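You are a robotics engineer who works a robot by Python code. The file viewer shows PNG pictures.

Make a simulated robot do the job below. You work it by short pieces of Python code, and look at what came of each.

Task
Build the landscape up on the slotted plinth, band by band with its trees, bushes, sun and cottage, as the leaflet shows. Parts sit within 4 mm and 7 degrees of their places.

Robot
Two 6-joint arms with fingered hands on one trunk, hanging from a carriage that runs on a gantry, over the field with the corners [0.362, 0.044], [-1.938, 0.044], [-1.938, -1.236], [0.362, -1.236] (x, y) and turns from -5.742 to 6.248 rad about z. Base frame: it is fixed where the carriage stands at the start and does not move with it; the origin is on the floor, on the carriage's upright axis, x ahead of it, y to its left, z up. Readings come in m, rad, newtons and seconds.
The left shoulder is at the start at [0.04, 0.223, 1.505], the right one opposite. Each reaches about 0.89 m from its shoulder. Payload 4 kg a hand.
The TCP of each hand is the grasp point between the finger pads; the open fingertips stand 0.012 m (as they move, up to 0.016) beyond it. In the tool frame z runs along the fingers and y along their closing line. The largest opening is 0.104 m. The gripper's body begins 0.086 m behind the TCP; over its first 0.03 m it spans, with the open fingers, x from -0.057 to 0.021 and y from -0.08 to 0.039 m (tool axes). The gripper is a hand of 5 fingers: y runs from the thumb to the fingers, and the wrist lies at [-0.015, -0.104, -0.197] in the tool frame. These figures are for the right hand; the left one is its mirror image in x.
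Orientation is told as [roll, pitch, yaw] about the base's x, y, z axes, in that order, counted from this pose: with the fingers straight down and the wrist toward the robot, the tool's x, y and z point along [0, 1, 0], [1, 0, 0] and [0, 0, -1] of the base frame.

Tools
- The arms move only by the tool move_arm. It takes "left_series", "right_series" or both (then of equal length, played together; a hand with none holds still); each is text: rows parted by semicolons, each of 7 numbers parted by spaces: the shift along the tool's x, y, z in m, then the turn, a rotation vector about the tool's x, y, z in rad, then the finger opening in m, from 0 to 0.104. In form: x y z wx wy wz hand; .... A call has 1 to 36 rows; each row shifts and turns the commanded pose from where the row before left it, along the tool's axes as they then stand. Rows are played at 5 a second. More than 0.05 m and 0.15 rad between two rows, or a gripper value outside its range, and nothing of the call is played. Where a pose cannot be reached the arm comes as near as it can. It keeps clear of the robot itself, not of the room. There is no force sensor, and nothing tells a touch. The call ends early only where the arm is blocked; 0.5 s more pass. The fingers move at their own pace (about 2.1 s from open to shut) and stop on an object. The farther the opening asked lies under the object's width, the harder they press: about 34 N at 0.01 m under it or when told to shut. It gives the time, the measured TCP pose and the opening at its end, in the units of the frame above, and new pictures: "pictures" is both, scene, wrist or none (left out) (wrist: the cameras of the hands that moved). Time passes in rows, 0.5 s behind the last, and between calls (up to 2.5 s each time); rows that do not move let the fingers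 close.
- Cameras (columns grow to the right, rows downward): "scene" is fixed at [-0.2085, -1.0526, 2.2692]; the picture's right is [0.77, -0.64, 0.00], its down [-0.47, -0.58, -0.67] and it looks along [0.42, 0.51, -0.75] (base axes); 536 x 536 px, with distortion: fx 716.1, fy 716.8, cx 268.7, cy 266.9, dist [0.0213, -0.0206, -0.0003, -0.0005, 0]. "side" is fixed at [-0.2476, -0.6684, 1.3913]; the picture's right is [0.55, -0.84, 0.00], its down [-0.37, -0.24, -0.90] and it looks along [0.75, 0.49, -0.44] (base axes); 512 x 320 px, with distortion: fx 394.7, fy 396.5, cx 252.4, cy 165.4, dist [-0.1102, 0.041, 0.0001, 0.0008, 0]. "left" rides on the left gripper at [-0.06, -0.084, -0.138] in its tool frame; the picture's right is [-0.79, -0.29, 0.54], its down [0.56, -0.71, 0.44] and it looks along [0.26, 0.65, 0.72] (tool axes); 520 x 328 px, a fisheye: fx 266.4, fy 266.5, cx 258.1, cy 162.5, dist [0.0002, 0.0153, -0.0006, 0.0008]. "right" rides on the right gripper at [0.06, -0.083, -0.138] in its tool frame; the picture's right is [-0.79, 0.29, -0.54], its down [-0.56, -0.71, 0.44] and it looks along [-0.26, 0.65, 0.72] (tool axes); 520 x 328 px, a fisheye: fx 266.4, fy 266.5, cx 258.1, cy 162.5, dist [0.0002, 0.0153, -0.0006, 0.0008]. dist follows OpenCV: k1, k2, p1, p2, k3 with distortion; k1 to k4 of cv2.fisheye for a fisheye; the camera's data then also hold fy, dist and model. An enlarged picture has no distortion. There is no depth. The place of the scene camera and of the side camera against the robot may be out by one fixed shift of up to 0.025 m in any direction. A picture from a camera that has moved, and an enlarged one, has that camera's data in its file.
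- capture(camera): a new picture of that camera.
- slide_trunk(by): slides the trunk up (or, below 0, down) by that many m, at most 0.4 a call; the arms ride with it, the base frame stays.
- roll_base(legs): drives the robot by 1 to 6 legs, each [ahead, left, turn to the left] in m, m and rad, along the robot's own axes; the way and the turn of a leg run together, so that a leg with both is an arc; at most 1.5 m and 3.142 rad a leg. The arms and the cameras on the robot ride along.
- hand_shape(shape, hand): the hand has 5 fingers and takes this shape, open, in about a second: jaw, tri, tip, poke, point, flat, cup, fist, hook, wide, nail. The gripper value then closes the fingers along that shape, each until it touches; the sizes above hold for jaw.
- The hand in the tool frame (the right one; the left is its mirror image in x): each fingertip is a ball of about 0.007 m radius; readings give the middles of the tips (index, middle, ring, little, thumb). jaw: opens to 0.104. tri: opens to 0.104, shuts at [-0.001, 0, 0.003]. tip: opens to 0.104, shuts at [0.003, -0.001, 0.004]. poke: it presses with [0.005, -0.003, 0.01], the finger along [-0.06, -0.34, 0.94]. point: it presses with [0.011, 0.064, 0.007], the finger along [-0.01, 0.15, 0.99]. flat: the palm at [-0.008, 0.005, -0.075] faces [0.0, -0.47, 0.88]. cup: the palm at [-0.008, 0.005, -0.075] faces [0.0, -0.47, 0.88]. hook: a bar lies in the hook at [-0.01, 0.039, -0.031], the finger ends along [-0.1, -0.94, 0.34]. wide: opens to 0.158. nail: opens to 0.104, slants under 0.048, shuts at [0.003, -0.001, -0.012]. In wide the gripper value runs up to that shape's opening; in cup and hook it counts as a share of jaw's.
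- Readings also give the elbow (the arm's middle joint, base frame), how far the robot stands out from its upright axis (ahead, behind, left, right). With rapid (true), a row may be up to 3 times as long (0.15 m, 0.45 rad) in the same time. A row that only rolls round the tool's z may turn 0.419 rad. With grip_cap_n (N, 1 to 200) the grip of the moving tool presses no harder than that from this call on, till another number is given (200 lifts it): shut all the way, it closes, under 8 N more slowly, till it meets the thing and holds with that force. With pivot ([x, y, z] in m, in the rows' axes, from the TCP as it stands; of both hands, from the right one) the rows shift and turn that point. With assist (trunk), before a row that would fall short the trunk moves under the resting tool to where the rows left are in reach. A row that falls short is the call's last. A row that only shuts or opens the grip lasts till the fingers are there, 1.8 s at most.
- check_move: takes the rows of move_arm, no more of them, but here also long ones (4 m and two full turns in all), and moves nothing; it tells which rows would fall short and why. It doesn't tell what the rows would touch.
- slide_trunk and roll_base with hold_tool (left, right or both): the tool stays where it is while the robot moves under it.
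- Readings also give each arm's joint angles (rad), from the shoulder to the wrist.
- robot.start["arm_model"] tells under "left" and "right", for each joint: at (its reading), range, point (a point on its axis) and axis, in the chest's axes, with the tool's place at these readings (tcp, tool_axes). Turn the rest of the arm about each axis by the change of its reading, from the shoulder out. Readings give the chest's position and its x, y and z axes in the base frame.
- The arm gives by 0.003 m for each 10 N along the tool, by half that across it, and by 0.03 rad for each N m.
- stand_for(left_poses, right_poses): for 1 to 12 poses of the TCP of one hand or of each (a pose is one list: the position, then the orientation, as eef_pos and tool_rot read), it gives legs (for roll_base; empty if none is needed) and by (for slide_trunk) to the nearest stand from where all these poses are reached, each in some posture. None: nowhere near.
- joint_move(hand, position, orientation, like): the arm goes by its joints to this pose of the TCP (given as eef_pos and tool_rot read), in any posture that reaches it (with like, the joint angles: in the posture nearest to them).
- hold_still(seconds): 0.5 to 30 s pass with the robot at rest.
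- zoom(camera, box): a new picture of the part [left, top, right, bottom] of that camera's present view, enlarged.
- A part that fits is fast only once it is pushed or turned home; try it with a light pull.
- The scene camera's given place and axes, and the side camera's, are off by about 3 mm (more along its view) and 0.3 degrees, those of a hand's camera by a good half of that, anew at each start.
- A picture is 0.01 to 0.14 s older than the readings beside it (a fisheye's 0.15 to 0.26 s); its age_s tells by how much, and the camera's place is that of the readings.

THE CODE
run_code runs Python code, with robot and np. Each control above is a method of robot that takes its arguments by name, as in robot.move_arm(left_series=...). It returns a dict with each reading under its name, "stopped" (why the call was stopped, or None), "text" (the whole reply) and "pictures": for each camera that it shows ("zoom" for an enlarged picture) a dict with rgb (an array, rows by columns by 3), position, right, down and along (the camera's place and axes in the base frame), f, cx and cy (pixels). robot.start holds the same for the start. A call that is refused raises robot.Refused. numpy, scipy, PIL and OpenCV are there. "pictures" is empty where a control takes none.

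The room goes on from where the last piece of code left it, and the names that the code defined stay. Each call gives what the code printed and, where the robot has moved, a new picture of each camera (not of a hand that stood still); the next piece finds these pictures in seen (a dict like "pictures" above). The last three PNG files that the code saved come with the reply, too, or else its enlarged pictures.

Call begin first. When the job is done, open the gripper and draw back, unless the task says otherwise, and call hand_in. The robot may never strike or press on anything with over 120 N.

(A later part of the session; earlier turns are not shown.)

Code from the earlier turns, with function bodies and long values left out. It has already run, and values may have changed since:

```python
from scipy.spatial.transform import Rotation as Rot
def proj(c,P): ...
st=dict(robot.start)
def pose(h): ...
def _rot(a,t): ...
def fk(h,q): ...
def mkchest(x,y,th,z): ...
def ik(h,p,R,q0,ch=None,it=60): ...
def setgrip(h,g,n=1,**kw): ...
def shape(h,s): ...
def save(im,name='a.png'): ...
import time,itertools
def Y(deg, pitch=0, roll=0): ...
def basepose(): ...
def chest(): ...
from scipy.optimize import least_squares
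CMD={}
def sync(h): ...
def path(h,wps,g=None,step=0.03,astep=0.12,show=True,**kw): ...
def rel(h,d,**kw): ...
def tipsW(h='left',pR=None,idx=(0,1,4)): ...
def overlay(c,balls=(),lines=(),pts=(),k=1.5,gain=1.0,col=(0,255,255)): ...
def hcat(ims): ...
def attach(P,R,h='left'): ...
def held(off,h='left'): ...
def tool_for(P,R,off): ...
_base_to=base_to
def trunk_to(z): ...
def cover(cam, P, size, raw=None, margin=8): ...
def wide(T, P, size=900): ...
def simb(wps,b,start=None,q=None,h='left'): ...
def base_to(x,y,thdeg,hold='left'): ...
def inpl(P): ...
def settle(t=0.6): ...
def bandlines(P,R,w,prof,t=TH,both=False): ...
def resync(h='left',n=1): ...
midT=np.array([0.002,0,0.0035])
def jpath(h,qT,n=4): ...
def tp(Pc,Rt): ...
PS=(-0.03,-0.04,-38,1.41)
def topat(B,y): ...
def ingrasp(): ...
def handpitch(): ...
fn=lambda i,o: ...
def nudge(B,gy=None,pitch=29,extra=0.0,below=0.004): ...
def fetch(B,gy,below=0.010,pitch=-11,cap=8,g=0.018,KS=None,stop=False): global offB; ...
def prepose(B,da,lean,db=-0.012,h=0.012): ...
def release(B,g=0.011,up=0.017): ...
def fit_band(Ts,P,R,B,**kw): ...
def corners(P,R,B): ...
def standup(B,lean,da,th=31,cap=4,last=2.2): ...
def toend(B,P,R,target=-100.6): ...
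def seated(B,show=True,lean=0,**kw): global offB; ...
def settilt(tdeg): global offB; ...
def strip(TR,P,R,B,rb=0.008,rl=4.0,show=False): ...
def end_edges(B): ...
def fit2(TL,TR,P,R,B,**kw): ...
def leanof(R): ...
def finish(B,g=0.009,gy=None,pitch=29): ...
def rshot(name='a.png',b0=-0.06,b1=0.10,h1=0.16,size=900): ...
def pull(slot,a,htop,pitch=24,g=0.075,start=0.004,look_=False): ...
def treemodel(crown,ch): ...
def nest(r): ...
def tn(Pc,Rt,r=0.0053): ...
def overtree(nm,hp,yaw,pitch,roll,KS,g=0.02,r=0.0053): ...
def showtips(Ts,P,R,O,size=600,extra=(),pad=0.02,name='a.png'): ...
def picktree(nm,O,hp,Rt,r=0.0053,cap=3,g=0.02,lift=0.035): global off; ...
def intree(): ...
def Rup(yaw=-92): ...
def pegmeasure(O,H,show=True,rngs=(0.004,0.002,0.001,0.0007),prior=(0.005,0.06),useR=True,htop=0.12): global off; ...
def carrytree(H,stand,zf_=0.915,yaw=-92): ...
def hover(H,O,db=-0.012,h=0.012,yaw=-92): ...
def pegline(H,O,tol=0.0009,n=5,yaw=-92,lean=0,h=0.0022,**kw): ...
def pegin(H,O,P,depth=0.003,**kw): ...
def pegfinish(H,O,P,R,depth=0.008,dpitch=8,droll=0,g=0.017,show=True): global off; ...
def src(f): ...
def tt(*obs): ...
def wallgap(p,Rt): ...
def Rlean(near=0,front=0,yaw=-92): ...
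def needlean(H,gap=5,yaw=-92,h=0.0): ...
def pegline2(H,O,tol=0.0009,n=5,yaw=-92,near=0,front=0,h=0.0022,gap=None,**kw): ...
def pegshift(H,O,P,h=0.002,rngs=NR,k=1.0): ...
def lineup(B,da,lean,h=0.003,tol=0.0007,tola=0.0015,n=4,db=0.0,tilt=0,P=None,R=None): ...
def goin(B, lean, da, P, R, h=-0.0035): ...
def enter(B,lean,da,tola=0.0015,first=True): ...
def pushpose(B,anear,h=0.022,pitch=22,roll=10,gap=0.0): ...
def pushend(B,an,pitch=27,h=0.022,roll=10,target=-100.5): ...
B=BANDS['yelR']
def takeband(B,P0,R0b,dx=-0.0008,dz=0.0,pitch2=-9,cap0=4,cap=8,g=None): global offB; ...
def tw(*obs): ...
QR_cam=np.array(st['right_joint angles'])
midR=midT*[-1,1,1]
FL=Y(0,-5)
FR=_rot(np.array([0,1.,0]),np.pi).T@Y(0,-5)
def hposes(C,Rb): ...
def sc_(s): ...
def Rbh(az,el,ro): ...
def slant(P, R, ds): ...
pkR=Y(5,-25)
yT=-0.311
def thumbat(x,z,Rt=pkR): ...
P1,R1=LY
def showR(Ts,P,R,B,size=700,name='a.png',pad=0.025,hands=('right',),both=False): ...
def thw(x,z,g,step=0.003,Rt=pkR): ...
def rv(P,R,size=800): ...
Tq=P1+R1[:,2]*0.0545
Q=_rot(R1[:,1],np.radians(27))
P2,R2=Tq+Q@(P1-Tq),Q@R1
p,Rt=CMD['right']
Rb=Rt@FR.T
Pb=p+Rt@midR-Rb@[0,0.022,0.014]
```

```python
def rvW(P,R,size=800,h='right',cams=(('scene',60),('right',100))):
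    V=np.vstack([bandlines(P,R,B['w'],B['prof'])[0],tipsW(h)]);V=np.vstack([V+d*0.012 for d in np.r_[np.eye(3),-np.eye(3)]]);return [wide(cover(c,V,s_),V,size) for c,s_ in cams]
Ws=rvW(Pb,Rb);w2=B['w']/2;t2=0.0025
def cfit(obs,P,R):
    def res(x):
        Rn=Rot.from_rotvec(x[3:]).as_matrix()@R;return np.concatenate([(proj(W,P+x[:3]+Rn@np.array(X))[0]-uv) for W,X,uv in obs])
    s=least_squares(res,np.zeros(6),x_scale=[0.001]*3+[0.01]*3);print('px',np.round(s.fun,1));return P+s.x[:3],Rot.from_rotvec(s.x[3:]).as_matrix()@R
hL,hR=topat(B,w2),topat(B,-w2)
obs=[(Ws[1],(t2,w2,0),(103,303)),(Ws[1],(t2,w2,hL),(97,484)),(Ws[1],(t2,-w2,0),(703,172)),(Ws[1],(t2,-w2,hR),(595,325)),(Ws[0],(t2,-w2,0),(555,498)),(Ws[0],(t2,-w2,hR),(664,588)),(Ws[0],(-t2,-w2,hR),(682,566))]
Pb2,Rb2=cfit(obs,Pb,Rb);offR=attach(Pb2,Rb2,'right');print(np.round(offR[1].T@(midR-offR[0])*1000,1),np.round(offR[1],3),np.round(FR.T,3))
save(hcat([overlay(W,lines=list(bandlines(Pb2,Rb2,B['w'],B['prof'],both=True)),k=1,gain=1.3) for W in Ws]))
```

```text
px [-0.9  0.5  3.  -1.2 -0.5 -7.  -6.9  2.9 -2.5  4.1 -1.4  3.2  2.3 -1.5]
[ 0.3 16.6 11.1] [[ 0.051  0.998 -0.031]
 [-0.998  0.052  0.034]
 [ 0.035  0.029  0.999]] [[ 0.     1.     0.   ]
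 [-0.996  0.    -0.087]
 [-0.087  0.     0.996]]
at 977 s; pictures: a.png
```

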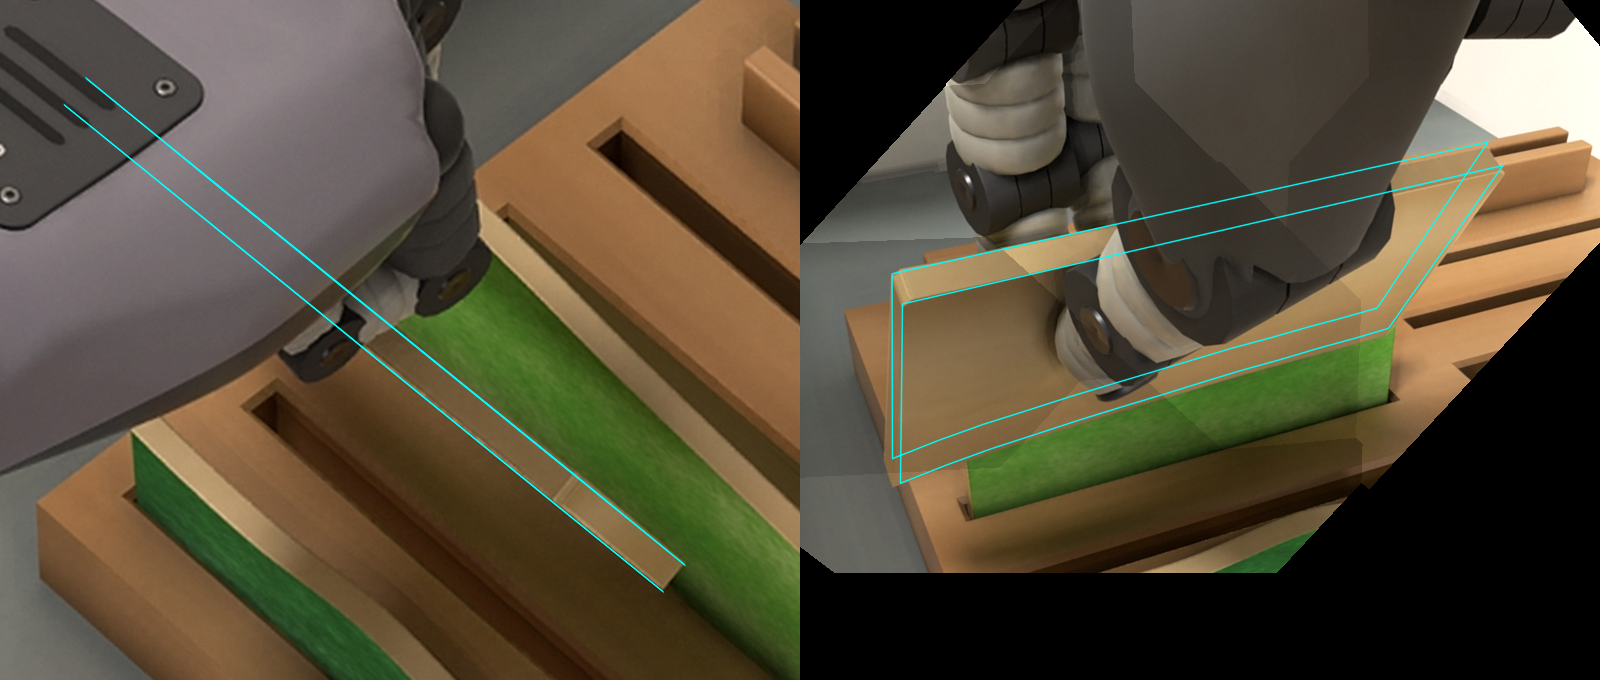

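```python
p=CMD['right'][0];path('right',[(p+[-0.02,-0.02,0.06],None,None,0.015),(p+[-0.04,-0.04,0.15],None,None,0.02)],show=False);settle(0.5)
print(st['right_joint angles'],st['left_joint angles'],st['right_fingertips'],CMD['right'][0])
gyL=0.004;HL=topat(B,gyL)-0.012
def hposes(C,Rb):
    Pb=C-Rb@[0,0.008,0.027];RL=Rb@FL;return (Pb+Rb@[0,gyL,HL]-RL@midT,RL),tool_for(Pb,Rb,offR)
resH=[]
for b in[(-0.05,-0.35,0,1.33),(-0.1,-0.35,0,1.33),(-0.1,-0.42,10,1.33),(-0.05,-0.42,10,1.33),(-0.1,-0.5,20,1.33)]:
  ch=mkchest(b[0],b[1],np.radians(b[2]),b[3])
  for az,el,ro in itertools.product([80,90,100,110],[20,30,40],[160,180,200]):
    C=np.array([0.42,-0.37,1.05]);hl,hr=hposes(C,Rbh(az,el,ro))
    sl=ik('left',*hl,np.array([0.25,0.1,0,1.84,1.85,-1.44,-1.07]),ch,it=35);sr=ik('right',*hr,np.array([0.2,0.08,0,1.54,1.44,-1.61,1.73]),ch,it=35)
    resH.append((round(min(sc_(sl),sc_(sr)),2),b,(az,el,ro),np.round(sl['q'],2).tolist(),np.round(sr['q'],2).tolist()))
resH.sort(key=lambda a:-a[0]);[print(r) for r in resH[:12]]
```

```text
[-0.148, 0.656, 0.0, 2.159, -0.278, -1.375, 1.082] [-0.112, 0.374, 0.0, 2.339, -0.307, -1.363, 0.703] [[0.0056, 0.0079, 0.0047], [-0.0101, 0.0063, 0.0043], [-0.0272, -0.0044, -0.0654], [-0.0427, -0.0063, -0.0716], [0.0003, -0.0082, 0.0028]] [ 0.4217 -0.349   1.0446]
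(np.float64(0.63), (-0.05, -0.35, 0, 1.33), (90, 20, 180), [0.26, 0.04, 0.0, 1.59, 1.98, -1.47, -1.31], [0.2, 0.07, 0.0, 1.86, 1.38, -1.62, 2.03])
(np.float64(0.63), (-0.05, -0.35, 0, 1.33), (100, 20, 160), [0.26, 0.04, 0.0, 1.62, 1.96, -1.53, -1.6], [0.22, 0.08, 0.0, 1.8, 1.42, -1.57, 1.66])
(np.float64(0.61), (-0.1, -0.35, 0, 1.33), (90, 20, 180), [0.42, 0.03, 0.0, 1.36, 1.98, -1.5, -1.37], [0.35, 0.06, 0.0, 1.66, 1.37, -1.63, 1.97])
(np.float64(0.61), (-0.1, -0.35, 0, 1.33), (100, 20, 160), [0.42, 0.03, 0.0, 1.39, 1.95, -1.56, -1.67], [0.37, 0.06, 0.0, 1.59, 1.41, -1.58, 1.6])
(np.float64(0.6), (-0.05, -0.35, 0, 1.33), (80, 20, 200), [0.26, 0.03, 0.0, 1.61, 1.91, -1.41, -0.96], [0.18, 0.08, 0.0, 1.89, 1.42, -1.64, 2.37])
(np.float64(0.6), (-0.05, -0.35, 0, 1.33), (90, 20, 160), [0.39, 0.03, 0.0, 1.43, 2.0, -1.71, -1.59], [0.11, 0.05, 0.0, 1.95, 1.31, -1.43, 1.73])
(np.float64(0.6), (-0.05, -0.35, 0, 1.33), (100, 20, 180), [0.14, 0.03, 0.0, 1.76, 1.92, -1.29, -1.33], [0.32, 0.07, 0.0, 1.7, 1.45, -1.78, 1.95])
(np.float64(0.6), (-0.05, -0.35, 0, 1.33), (110, 20, 160), [0.14, 0.03, 0.0, 1.79, 1.89, -1.36, -1.62], [0.35, 0.07, 0.0, 1.63, 1.48, -1.73, 1.58])
(np.float64(0.59), (-0.05, -0.35, 0, 1.33), (80, 20, 180), [0.39, 0.03, 0.0, 1.4, 2.01, -1.65, -1.3], [0.09, 0.04, 0.0, 2.0, 1.26, -1.49, 2.1])
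(np.float64(0.59), (-0.1, -0.35, 0, 1.33), (80, 20, 200), [0.42, 0.03, 0.0, 1.38, 1.92, -1.43, -1.03], [0.33, 0.06, 0.0, 1.69, 1.4, -1.65, 2.31])
(np.float64(0.59), (-0.1, -0.35, 0, 1.33), (100, 20, 180), [0.29, 0.03, 0.0, 1.56, 1.93, -1.31, -1.38], [0.48, 0.06, 0.0, 1.46, 1.42, -1.78, 1.87])
(np.float64(0.59), (-0.1, -0.35, 0, 1.33), (110, 20, 160), [0.29, 0.03, 0.0, 1.59, 1.9, -1.37, -1.66], [0.51, 0.06, 0.0, 1.38, 1.45, -1.73, 1.5])
at 980 s; pictures: scene, right, side
```

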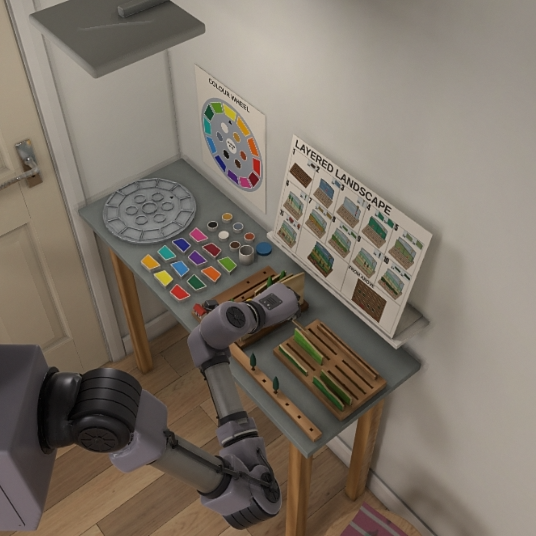

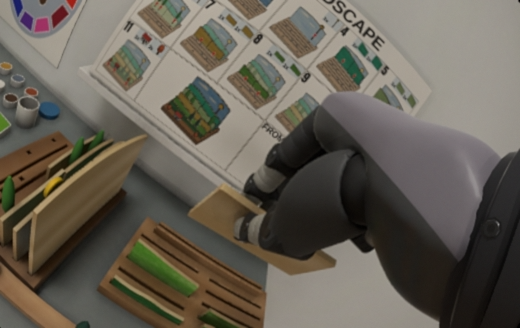

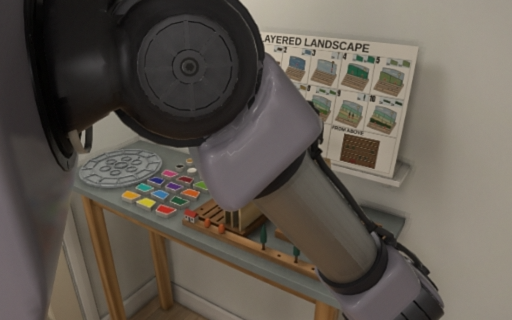

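```python
HS=(-0.05,-0.35,0,1.33);Ch=np.array([0.42,-0.37,1.05]);Rbh_=Rbh(90,24,180);hl,hr=hposes(Ch,Rbh_)
chH=mkchest(HS[0],HS[1],0,HS[3]);qr1=ik('right',*hr,np.array([0.2,0.08,0,1.54,1.44,-1.61,1.73]),chH)['q'];ql1=ik('left',*hl,np.array([0.25,0.1,0,1.84,1.85,-1.44,-1.07]),chH)['q']
b0=np.array([-0.25,-0.37,50,1.33]);qr0=np.array(st['right_joint angles']);N=4;stages=[];p0,R0r=CMD['right'];cur=(p0,R0r);q=qr0
for i in range(1,N+1):
    f=i/N;bp=b0+(np.array(HS)-b0)*(i-1)/N;bn=b0+(np.array(HS)-b0)*f;cR=mkchest(bn[0],bn[1],np.radians(bn[2]),bn[3])[1]
    Ri=cR@fk('right',qr0+(qr1-qr0)*f)[1];t=(p0+(hr[0]-p0)*f,Ri) if i<N else hr
    s1=simb([t],bp,start=cur,q=q,h='right');q=ik('right',*t,q,mkchest(bp[0],bp[1],np.radians(bp[2]),bp[3]))['q'];s2=ik('right',*t,q,mkchest(bn[0],bn[1],np.radians(bn[2]),bn[3]));q=s2['q']
    print(i,np.round(s1[1],3),round(sc_(s2),2),np.round(q,2),'wrist',np.round(s2['pts'][-1],2),'elbow',np.round(s2['pts'][2],2));stages.append((t,bn));cur=t
ql0=np.array(st['left_joint angles']);pl0=fk('left',ql0);tl0=(chH[0]+pl0[0],pl0[1]);preL=(hl[0]-hl[1][:,2]*0.06,hl[1]);print(np.round(tl0[0],3),np.round(preL[0],3))
qpl=ik('left',*preL,ql1,chH)['q'];WL=[]
for f in(0.25,0.5,0.75,1): WL.append((tl0[0]+(preL[0]-tl0[0])*f+[0,0,0.04*np.sin(np.pi*f)],fk('left',ql0+(qpl-ql0)*f)[1]))
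print(simb(WL+[hl],HS,start=tl0,q=ql0))
```

```text
1 [0.    0.302 0.003 0.7  ] 0.76 [ 0.21  0.37  0.    2.15  0.09 -1.77  1.18] wrist [ 0.35 -0.41  1.19] elbow [ 0.12 -0.56  1.02]
2 [0.051 0.236 0.    0.373] 0.5 [ 0.3   0.3   0.    2.11  0.57 -1.86  1.65] wrist [ 0.39 -0.47  1.17] elbow [ 0.14 -0.58  1.02]
3 [0.086 0.149 0.    0.295] 1.08 [ 0.25  0.23  0.    2.02  1.05 -1.68  1.96] wrist [ 0.41 -0.53  1.12] elbow [ 0.11 -0.62  1.01]
4 [0.116 0.323 0.    0.232] 0.78 [ 0.19  0.08  0.    1.82  1.45 -1.58  1.99] wrist [ 0.41 -0.56  1.04] elbow [ 0.09 -0.6   1.  ]
[0.396 0.06  1.061] [ 0.414 -0.297  1.076]
(np.float64(0.21345775566834035), (np.float64(0.04119428818254766), np.float64(0.0640373267005021), np.float64(7.162003279413553e-05), np.float64(0.0344505648747997)))
at 980 s; pictures: none, as the robot has not moved
```

```python
N=4;stages=[];cur=CMD['right'];q=qr0;bs=[b0+(np.array(HS)-b0)*f for f in(0.25,0.5,0.75,0.9,1)];fs=(0.3,0.6,0.85,1)
for i in range(4):
    bn=bs[i];chn=mkchest(bn[0],bn[1],np.radians(bn[2]),bn[3]);s2=ik('right',*cur,q,chn);q=s2['q'];f=fs[i]
    Ri=chn[1]@fk('right',qr0+(qr1-qr0)*f)[1];t=(p0+(hr[0]-p0)*f,Ri) if i<3 else hr
    s1=simb([t],bn,start=cur,q=q,h='right');s3=ik('right',*t,q,chn);q=s3['q'];print(i,round(sc_(s2),2),np.round(s2['q'],2),np.round(s1[1],3),np.round(q,2),np.round(s3['pts'][-1],2));stages.append((bn,t));cur=t
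WL=[]
for f in(0.2,0.4,0.6,0.8,1):
    pp,RR,_,pts=fk('left',ql0+(qpl-ql0)*f);WL.append((chH[0]+pp,RR));print(np.round(WL[-1][0],3),np.round(chH[0]+pts[-1],3))
print(simb(WL+[hl],HS,start=tl0,q=ql0))
```

```text
0 0.6 [ 0.08  0.03  0.    2.14 -0.5  -1.27  0.48] [0.069 0.252 0.    0.031] [ 0.19  0.51  0.    2.16  0.32 -1.75  1.36] [ 0.36 -0.42  1.19]
1 0.3 [ 0.35 -0.06  0.    2.09 -0.1  -1.85  0.88] [ 0.086  0.091  0.    -0.061] [ 0.25  0.51  0.    2.04  0.98 -1.67  1.84] [ 0.41 -0.5   1.16]
2 0.12 [ 0.37  0.03  0.    2.02  0.64 -1.97  1.58] [0.101 0.036 0.    0.026] [ 0.25  0.34  0.    1.89  1.36 -1.56  1.97] [ 0.42 -0.55  1.09]
3 0.9 [ 0.28  0.12  0.    1.89  1.23 -1.74  1.93] [0.126 0.27  0.    0.121] [ 0.18  0.21  0.    1.82  1.54 -1.47  1.99] [ 0.41 -0.56  1.04]
[ 0.419 -0.008  0.977] [ 0.326 -0.001  1.118]
[ 0.425 -0.095  0.935] [ 0.364 -0.024  1.076]
[ 0.422 -0.185  0.94 ] [ 0.392 -0.059  1.049]
[ 0.416 -0.258  0.99 ] [ 0.413 -0.097  1.044]
[ 0.414 -0.297  1.076] [ 0.429 -0.129  1.059]
(np.float64(0.5808999999999997), (np.float64(0.06506154301704355), np.float64(0.17426999999999992), np.float64(7.175317270461603e-05), np.float64(0.03445099894799694)))
at 980 s; pictures: none, as the robot has not moved
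```

```python
stages=[];cur=CMD['right'];q=qr0;fb=(0.17,0.34,0.5,0.66,0.8,0.9,1);ft=(0.2,0.4,0.6,0.77,0.92,1,None);worst=9
for a_,f in zip(fb,ft):
    bn=b0+(np.array(HS)-b0)*a_;chn=mkchest(bn[0],bn[1],np.radians(bn[2]),bn[3]);s2=ik('right',*cur,q,chn);q=s2['q']
    if f is None: stages.append((bn,None));print(round(sc_(s2),2));break
    Ri=chn[1]@fk('right',qr0+(qr1-qr0)*f)[1];t=(p0+(hr[0]-p0)*f+[0.012*np.sin(np.pi*f),0,-0.025*np.sin(np.pi*f)],Ri) if f<1 else hr
    s1=simb([t],bn,start=cur,q=q,h='right');s3=ik('right',*t,q,chn);q=s3['q'];print(round(sc_(s2),2),np.round(s2['q'],2),np.round(s1[1],3),np.round(t[0],3));stages.append((bn,t));cur=t;worst=min(worst,s1[0])
print(worst)
```

```text
1.0 [ 0.04  0.21  0.    2.15 -0.43 -1.31  0.64] [0.074 0.362 0.    0.213] [ 0.43  -0.357  1.029]
0.85 [ 0.25  0.11  0.    2.09 -0.16 -1.66  0.83] [0.085 0.256 0.    0.106] [ 0.437 -0.365  1.02 ]
0.56 [ 0.33  0.13  0.    2.03  0.25 -1.84  1.23] [0.097 0.168 0.    0.13 ] [ 0.438 -0.372  1.019]
0.61 [ 0.33  0.18  0.    1.95  0.74 -1.82  1.62] [0.113 0.184 0.    0.181] [ 0.436 -0.379  1.026]
0.91 [ 0.31  0.18  0.    1.88  1.1  -1.74  1.83] [0.127 0.272 0.    0.18 ] [ 0.433 -0.385  1.036]
1.06 [ 0.27  0.17  0.    1.79  1.4  -1.65  1.93] [0.126 0.353 0.    0.168] [ 0.431 -0.388  1.042]
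0.78
0.5606501655374589
at 980 s; pictures: none, as the robot has not moved
```

```python
def base_holdR(x,y,d):
    _base_to(x,y,d,'right');sync('left');m=pose('right')
    if np.linalg.norm(m[0]-CMD['right'][0])>0.004 or Rot.from_matrix(m[1]@CMD['right'][1].T).magnitude()>0.015: sync('right')
for bn,t in stages:
    base_holdR(bn[0],bn[1],bn[2])
    if t is not None: path('right',[t],astep=0.07,show=False)
    print('   ',np.round(st['right_joint angles'],2),st['right_fingertips'][0][1]-st['right_fingertips'][4][1])
    assert st['right_fingertips'][0][1]-st['right_fingertips'][4][1]>0.013
settle();resync('right');resync();print(basepose())
```

```text
base [-0.217 -0.366 41.721  1.33 ] left [-0.1576, 0.2362, 1.0605] [-0.004, -0.435, 1.287]
    [ 0.11  0.52  0.    2.13  0.1  -1.62  1.19] 0.0144
base [-0.183 -0.365 32.956  1.33 ] left [-0.0311, 0.2214, 1.0612] [-0.002, -0.438, 1.135]
    [ 0.23  0.47  0.    2.05  0.5  -1.71  1.49] 0.0144
base [-0.151 -0.359 24.943  1.33 ] left [0.0814, 0.2003, 1.0622] [-0.002, -0.436, 0.995]
    [ 0.25  0.48  0.    1.97  0.95 -1.63  1.76] 0.0144
base [-0.117 -0.358 17.134  1.33 ] left [0.1892, 0.1663, 1.0614] [-0.003, -0.436, 0.859]
    [ 0.25  0.4   0.    1.89  1.25 -1.56  1.9 ] 0.0144
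base [-0.091 -0.353  9.933  1.33 ] left [0.2779, 0.1282, 1.061] [-0.003, -0.436, 0.733]
    [ 0.26  0.3   0.    1.78  1.5  -1.55  1.93] 0.0156
base [-0.07  -0.351  5.077  1.33 ] left [0.3366, 0.0969, 1.0607] [-0.004, -0.439, 0.647]
    [ 0.18  0.21  0.    1.82  1.54 -1.47  1.99] 0.0156
base [-0.051 -0.351 -0.011  1.33 ] left [0.3953, 0.059, 1.0613] [-0.004, -0.437, 0.561]
    [ 0.2   0.08  0.    1.82  1.46 -1.58  1.98] 0.0156
(np.float64(-0.0508), np.float64(-0.351), np.float64(-0.00039999997866666876), np.float64(1.33))
at 1005 s; pictures: scene, right, left, side
```

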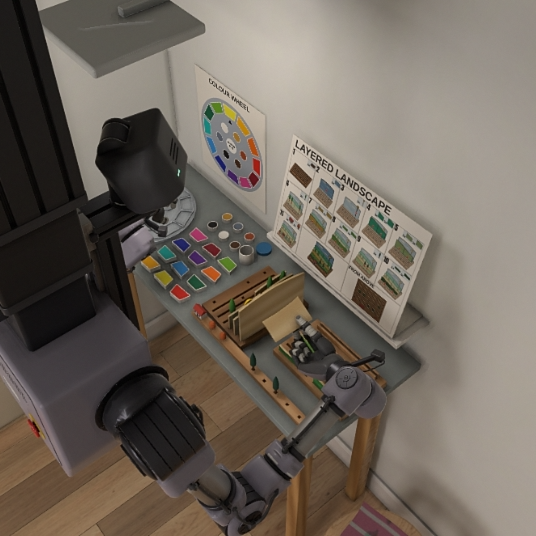

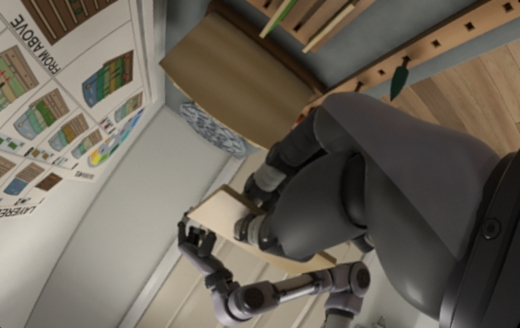

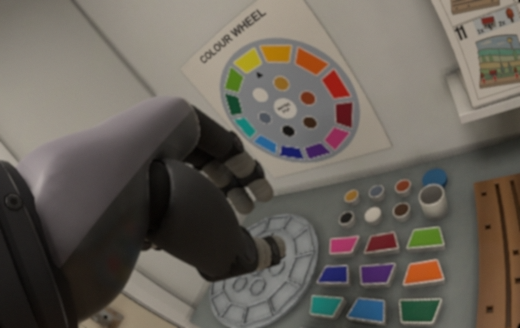

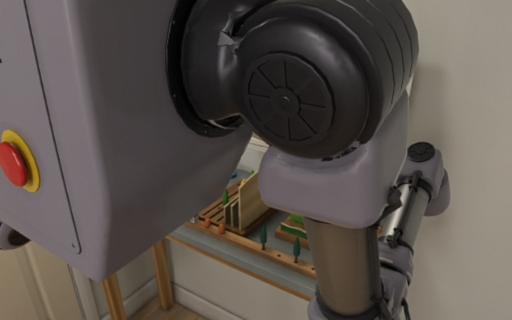

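```python
trunk_to(1.41);resync();resync('right');dz=np.array([0,0,basepose()[3]-1.33])
Pb,Rb=held(offR,'right');RL=Rb@FL;hl=(Pb+Rb@[0,gyL,HL]-RL@midT,RL);preL=(hl[0]-RL[:,2]*0.06,RL)
W_=[(p_+dz,R_) for p_,R_ in WL[:3]]+[(WL[3][0]+dz+[0,0.01,0],WL[3][1]),preL];print(simb(W_+[hl],(*HS[:3],basepose()[3])))
path('left',W_,g=0.024,astep=0.1,show=True);settle();resync();print(st['left_joint angles'],basepose()[3],np.round(pose('right')[0]-CMD['right'][0],4))
def hview(Pb,Rb,size=620,cams=(('scene',60),('left',100),('right',100))):
    V=np.vstack([bandlines(Pb,Rb,B['w'],B['prof'])[0],tipsW('left'),tipsW('right')]);V=np.vstack([V+d*0.012 for d in np.r_[np.eye(3),-np.eye(3)]]);Ws=[wide(cover(c,V,s_),V,size) for c,s_ in cams]
    save(hcat([overlay(W,lines=list(bandlines(Pb,Rb,B['w'],B['prof'],both=True)),balls=[(t,0.007) for t in tipsW('left')],k=1,gain=1.3) for W in Ws]));return Ws
Ws=hview(Pb,Rb)
```

```text
(np.float64(0.571353829125556), (np.float64(0.06497567048025465), np.float64(0.1714061487376668), np.float64(7.176214104607338e-05), np.float64(0.04049236506252872)))
left at [ 0.4124 -0.2954  1.1583] meas-cmd [ 0.7 -0.4  0.4] [ 0.02 -0.15 -0.05] open 0.0244
[0.271, 0.211, 0.0, 1.684, 2.066, -1.436, -1.216] 1.41 [ 0.0002 -0.0009  0.0018]
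at 1013 s; pictures: scene, right, left, side, a.png
```

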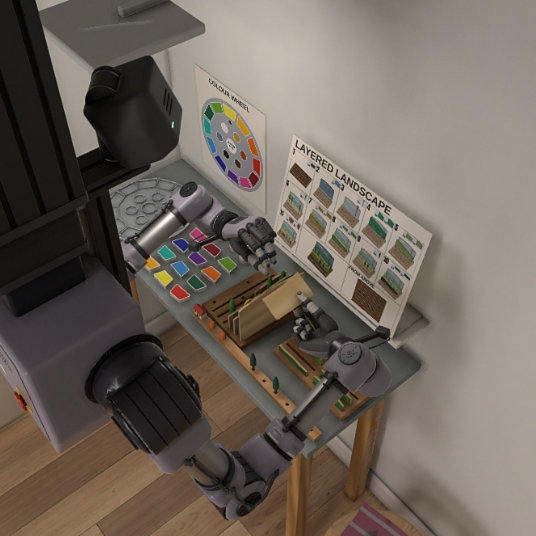

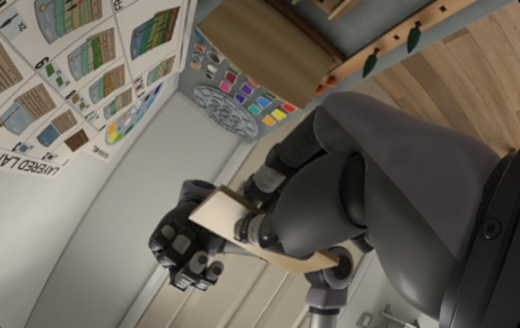

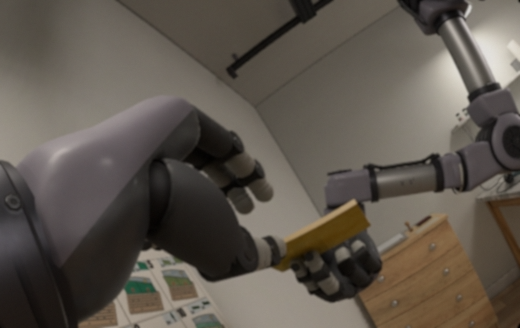

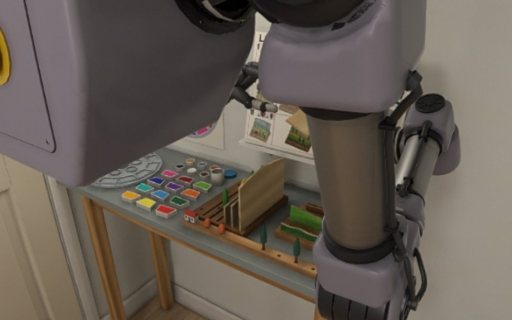

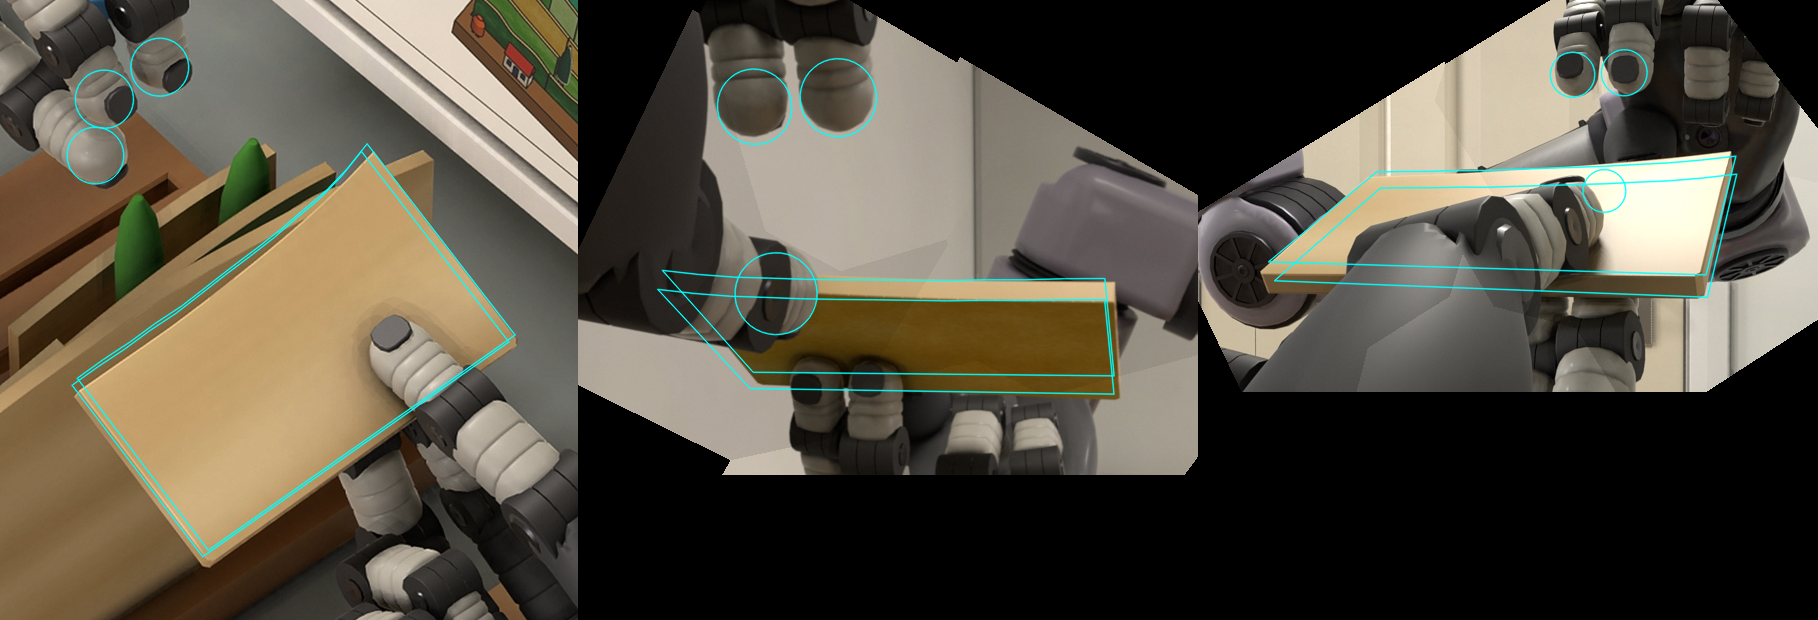

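```python
obs=[(Ws[0],(t2,w2,hL),(372,153)),(Ws[0],(t2,w2,0),(516,341)),(Ws[0],(t2,-w2,0),(204,562)),(Ws[0],(t2,-w2,hR),(76,396)),(Ws[1],(t2,-w2,hR),(536,283)),(Ws[1],(-t2,-w2,hR),(536,303)),(Ws[1],(-t2,-w2,0),(541,398)),(Ws[2],(t2,w2,hL),(532,152)),(Ws[2],(t2,w2,0),(506,272)),(Ws[2],(t2,-w2,0),(63,272)),(Ws[2],(t2,-w2,hR),(176,173))]
Pb,Rb=cfit(obs,Pb,Rb);offR=attach(Pb,Rb,'right');print(np.round(offR[1].T@(midR-offR[0])*1000,1))
RL=Rb@FL;hl=(Pb+Rb@[0,gyL,HL]-RL@midT,RL)
path('left',[(hl[0]-Rb[:,2]*-0.025,RL,0.018,0.012),(hl[0],RL,0.018,0.006)],astep=0.05,show=False);settle()
print([np.round((t-Pb)@Rb*1000,1) for t in tipsW('left')],HL);Ws=hview(Pb,Rb)
```

```text
px [-3.3 -4.   0.6  0.1  4.3 -1.1  1.3 -7.6 -2.2  1.  -2.9  1.9 -0.8  2.7 -1.6 -0.8 -6.4  2.1 -1.7 -2.  -5.9  2.6]
[-0.2 17.8 12.9]
[array([17.3, -5.2, 41.3]), array([15.9, 11.9, 41.5]), array([-16.7,   1.2,  38.8])] 0.041192964824120604
at 1016 s; pictures: scene, left, side, a.png
```

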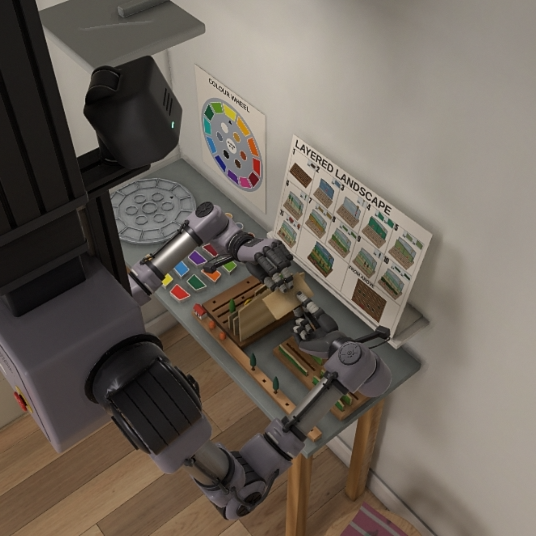

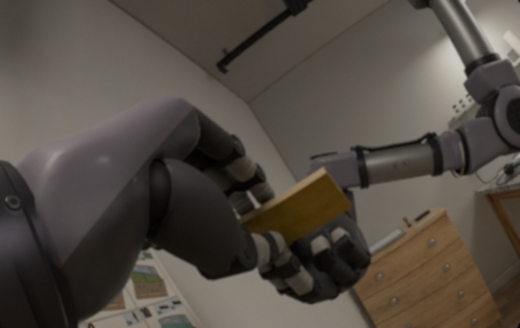

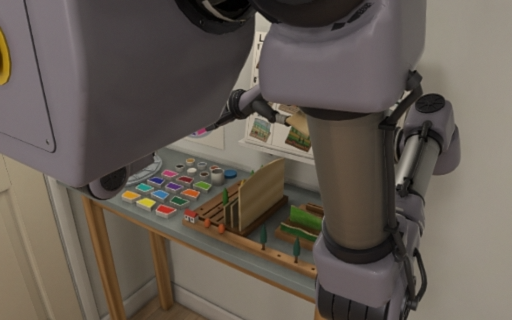

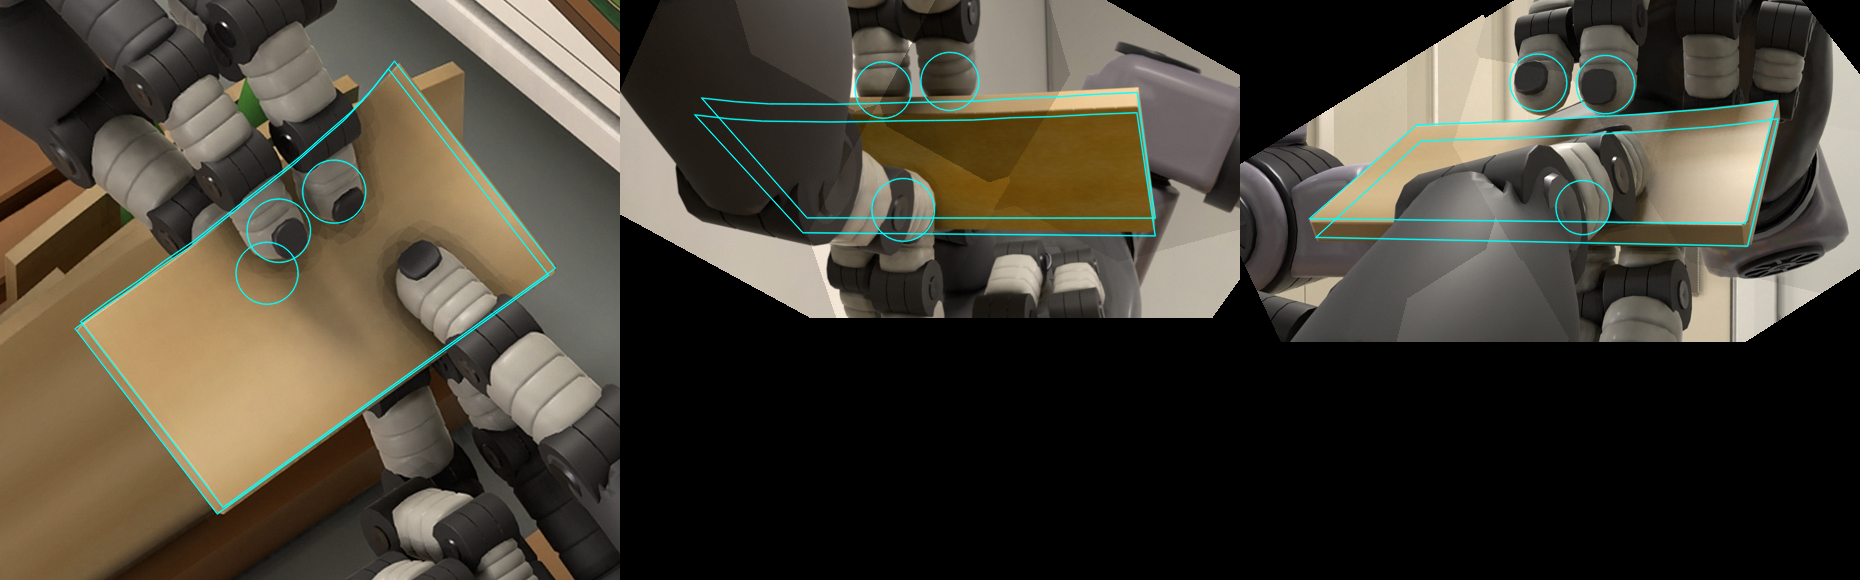

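```python
rel('left',Rb[:,2]*0.001,show=False);setgrip('left',0.0,grip_cap_n=8);settle(0.8);print(st['left_fingertips'],[np.round((t-Pb)@Rb*1000,1) for t in tipsW('left')])
gap=np.mean([st['left_fingertips'][i][1] for i in(0,1)])-st['left_fingertips'][4][1];assert 0.0135<gap<0.02,gap
resync();offB=attach(Pb,Rb);setgrip('right',0.022,n=3);resync('right');p,Rt=CMD['right'];path('right',[(p-Rt[:,2]*0.03,None,None,0.008),(p-Rt[:,2]*0.09,None,None,0.02)],show=False);settle()
B['gy']=gyL;B['H']=HL+0.001;print(ingrasp(),st['left_fingertips']);Ws=hview(*held(offB),cams=(('scene',60),('left',100)))
```

```text
[[-0.0048, 0.0059, 0.0042], [0.0097, 0.0076, 0.0043], [0.0268, -0.0053, -0.0651], [0.0432, -0.007, -0.0688], [-0.0001, -0.0089, 0.0032]] [array([ 6.7, -3.8, 41.9]), array([ 8.3, 10.7, 41.9]), array([-8.2,  0.9, 41.5])]
pinch in band mm [ 1.5  2.6 42.1] tilt 5.2 inplane 0.1 yaw -0.2 [[-0.0058, 0.0064, 0.0039], [0.01, 0.0067, 0.0046], [0.027, -0.004, -0.0655], [0.0429, -0.0076, -0.071], [-0.0001, -0.0089, 0.0032]]
at 1023 s; pictures: scene, right, left, side, a.png
```

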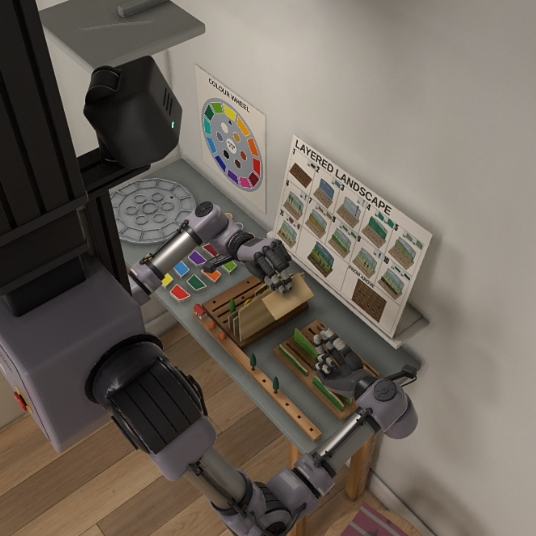

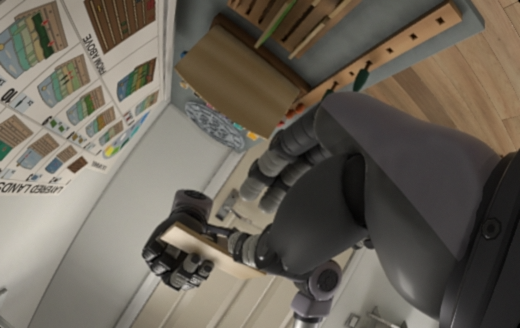

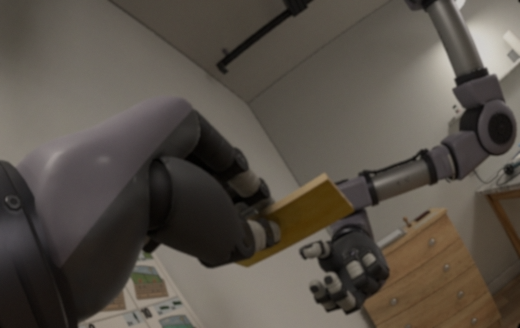

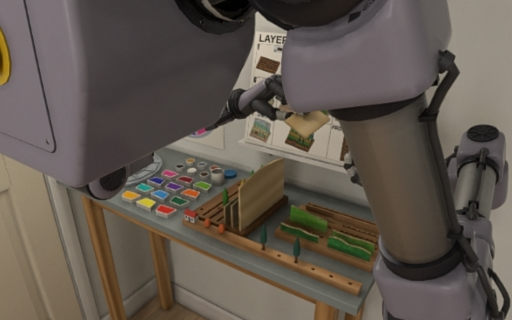

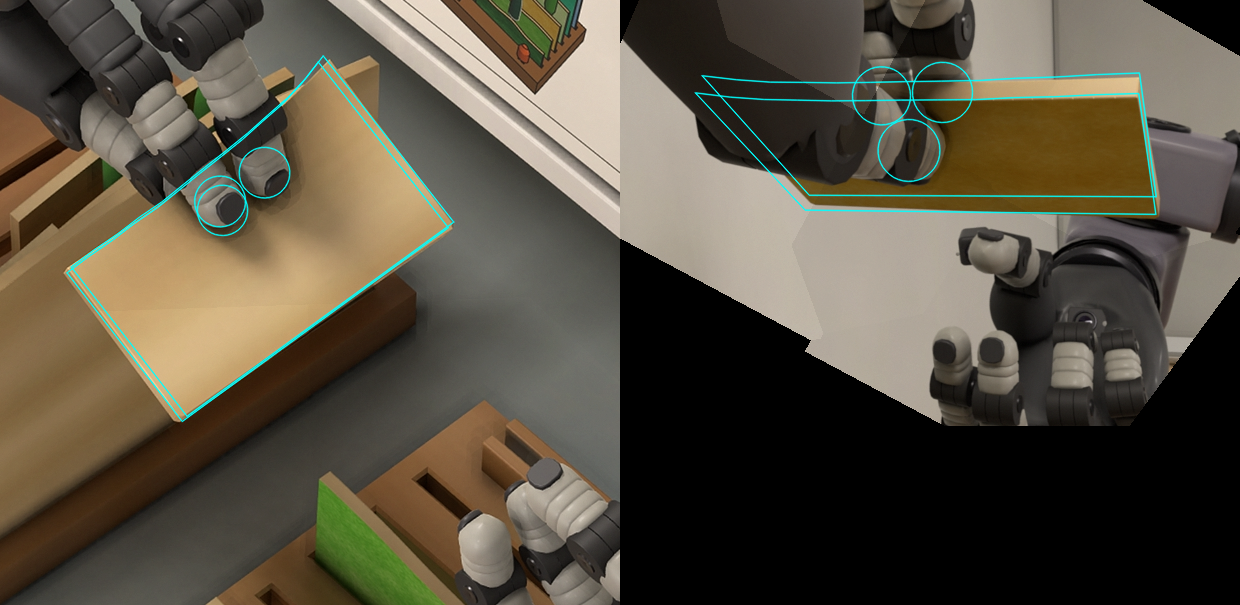

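```python
p,Rt=CMD['left'];tA=tp([0.42,-0.24,1.10],Y(-90,-45));tB=tp([0.43,-0.16,1.04],Y(-90,-20));b=basepose()
print(simb([tA,tB],(b[0],b[1],0,b[3])))
q=ik('left',*tB,np.array(st['left_joint angles']),it=100)['q']
for bn in[(-0.09,-0.28,-10),(-0.13,-0.2,-20),(-0.17,-0.13,-30),(-0.19,-0.08,-38)]:
    s=ik('left',*tB,q,mkchest(bn[0],bn[1],np.radians(bn[2]),b[3]));q=s['q'];print(round(sc_(s),2),np.round(q,2))
```

```text
(np.float64(0.6155543069106698), (np.float64(0.1186231492032166), np.float64(0.21186784413468485), np.float64(9.430349568246993e-05), np.float64(0.034666292073200926)))
1.24 [ 0.3   0.39  0.    1.78  1.37 -1.64 -1.02]
1.26 [ 0.28  0.43  0.    1.79  1.33 -1.49 -0.93]
1.21 [ 0.27  0.52  0.    1.75  1.33 -1.35 -0.87]
1.13 [ 0.21  0.63  0.    1.75  1.36 -1.2  -0.8 ]
at 1023 s; pictures: none, as the robot has not moved
```

```python
path('left',[tA,tB],astep=0.08,show=False)
for bn in[(-0.12,-0.22,-18),(-0.19,-0.08,-38)]: base_to(*bn,hold='left')
print(st['left_fingertips'])
q0=np.array(st['right_joint angles']);cp,cR=chest()
for f in np.linspace(0,1,9):
    pp,RR,_,pts=fk('right',q0+(QR_cam-q0)*f);print(np.round(cp+cR@pp,2),np.round(cp+cR@pts[-1],2))
```

```text
base [ -0.121  -0.223 -18.016   1.41 ] left [0.429, -0.1612, 1.042] [0.002, -0.35, -1.578]
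base [ -0.189  -0.08  -38.182   1.41 ] left [0.4294, -0.163, 1.0427] [-0.001, -0.346, -1.58]
[[-0.0058, 0.0064, 0.0039], [0.01, 0.0067, 0.0046], [0.027, -0.004, -0.0655], [0.0429, -0.0076, -0.071], [-0.0001, -0.0089, 0.0032]]
[ 0.11 -0.47  1.09] [-0.01 -0.58  1.08]
[ 0.09 -0.43  1.06] [-0.03 -0.55  1.04]
[ 0.06 -0.39  1.04] [-0.05 -0.51  1.  ]
[ 0.04 -0.35  1.01] [-0.08 -0.46  0.96]
[ 0.02 -0.32  0.99] [-0.11 -0.42  0.94]
[-0.   -0.29  0.96] [-0.14 -0.38  0.91]
[-0.02 -0.26  0.93] [-0.17 -0.33  0.9 ]
[-0.05 -0.24  0.9 ] [-0.21 -0.29  0.89]
[-0.08 -0.22  0.87] [-0.25 -0.24  0.89]
at 1034 s; pictures: scene, right, left, side
```

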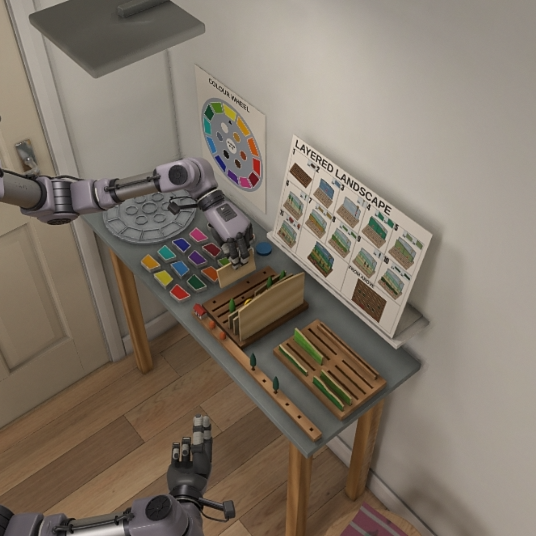

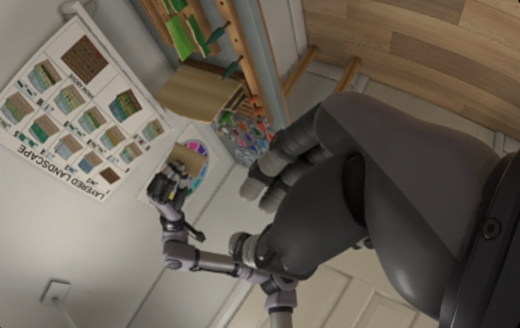

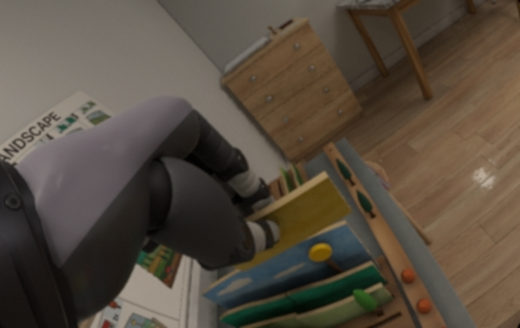

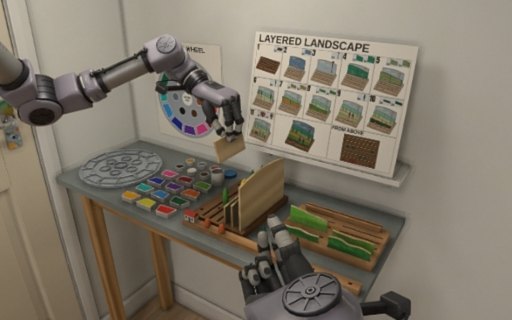

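```python
jpath('right',QR_cam,n=6);shape('right','jaw')
path('left',[tp([0.45,-0.11,1.0],Y(-92,-10))],show=False);base_to(PS[0],PS[1],PS[2],hold='left');settle();resync();resync('right')
raw=robot.capture(camera='right')['pictures']['right'];print(np.round(inpl(np.array(raw['position'])),1),st['left_fingertips'])
rel('left',[0,0,-0.03],show=False);P,R=prepose(B,0.0005,10)
```

```text
jmove None [ 0.02  0.26  0.    1.67  1.79 -1.43  1.2 ] [ 0.081 -0.413  1.055]
jmove None [-0.14  0.22  0.    1.66  1.9  -1.33  0.6 ] [ 0.047 -0.362  1.024]
jmove None [-0.3   0.18  0.    1.66  2.01 -1.22 -0.01] [ 0.018 -0.316  0.987]
jmove None [-0.45  0.13  0.    1.66  2.12 -1.11 -0.63] [-0.01  -0.275  0.949]
jmove None [-0.61  0.09  0.    1.65  2.22 -1.   -1.23] [-0.039 -0.243  0.909]
jmove None [-0.77  0.04  0.    1.65  2.34 -0.9  -1.85] [-0.078 -0.216  0.868]
base [ -0.029  -0.039 -38.01    1.41 ] left [0.4497, -0.1107, 1.0021] [0.003, -0.172, -1.613]
[575.6   7.9  96.2] [[-0.0058, 0.0064, 0.0039], [0.01, 0.0067, 0.0046], [0.027, -0.004, -0.0655], [0.0429, -0.0076, -0.071], [-0.0001, -0.0089, 0.0032]]
fit2 d [ 0.  -0.8 -1. ] rot [-0.3  0.  -0.6] n [48, 61] med 0.04 0.08 
  lower corners (a, b-slot, h) mm: far [  0.9 -11.8  10.7] near [100.4 -12.9  10.8] lean 9.5 tilt -0.0
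   pinch in band mm [ 1.6  2.5 43.3] tilt 5.8 inplane 0.2 yaw -0.8 hand pitch 15.2
at 1052 s; pictures: scene, right, left, side, a.png
```

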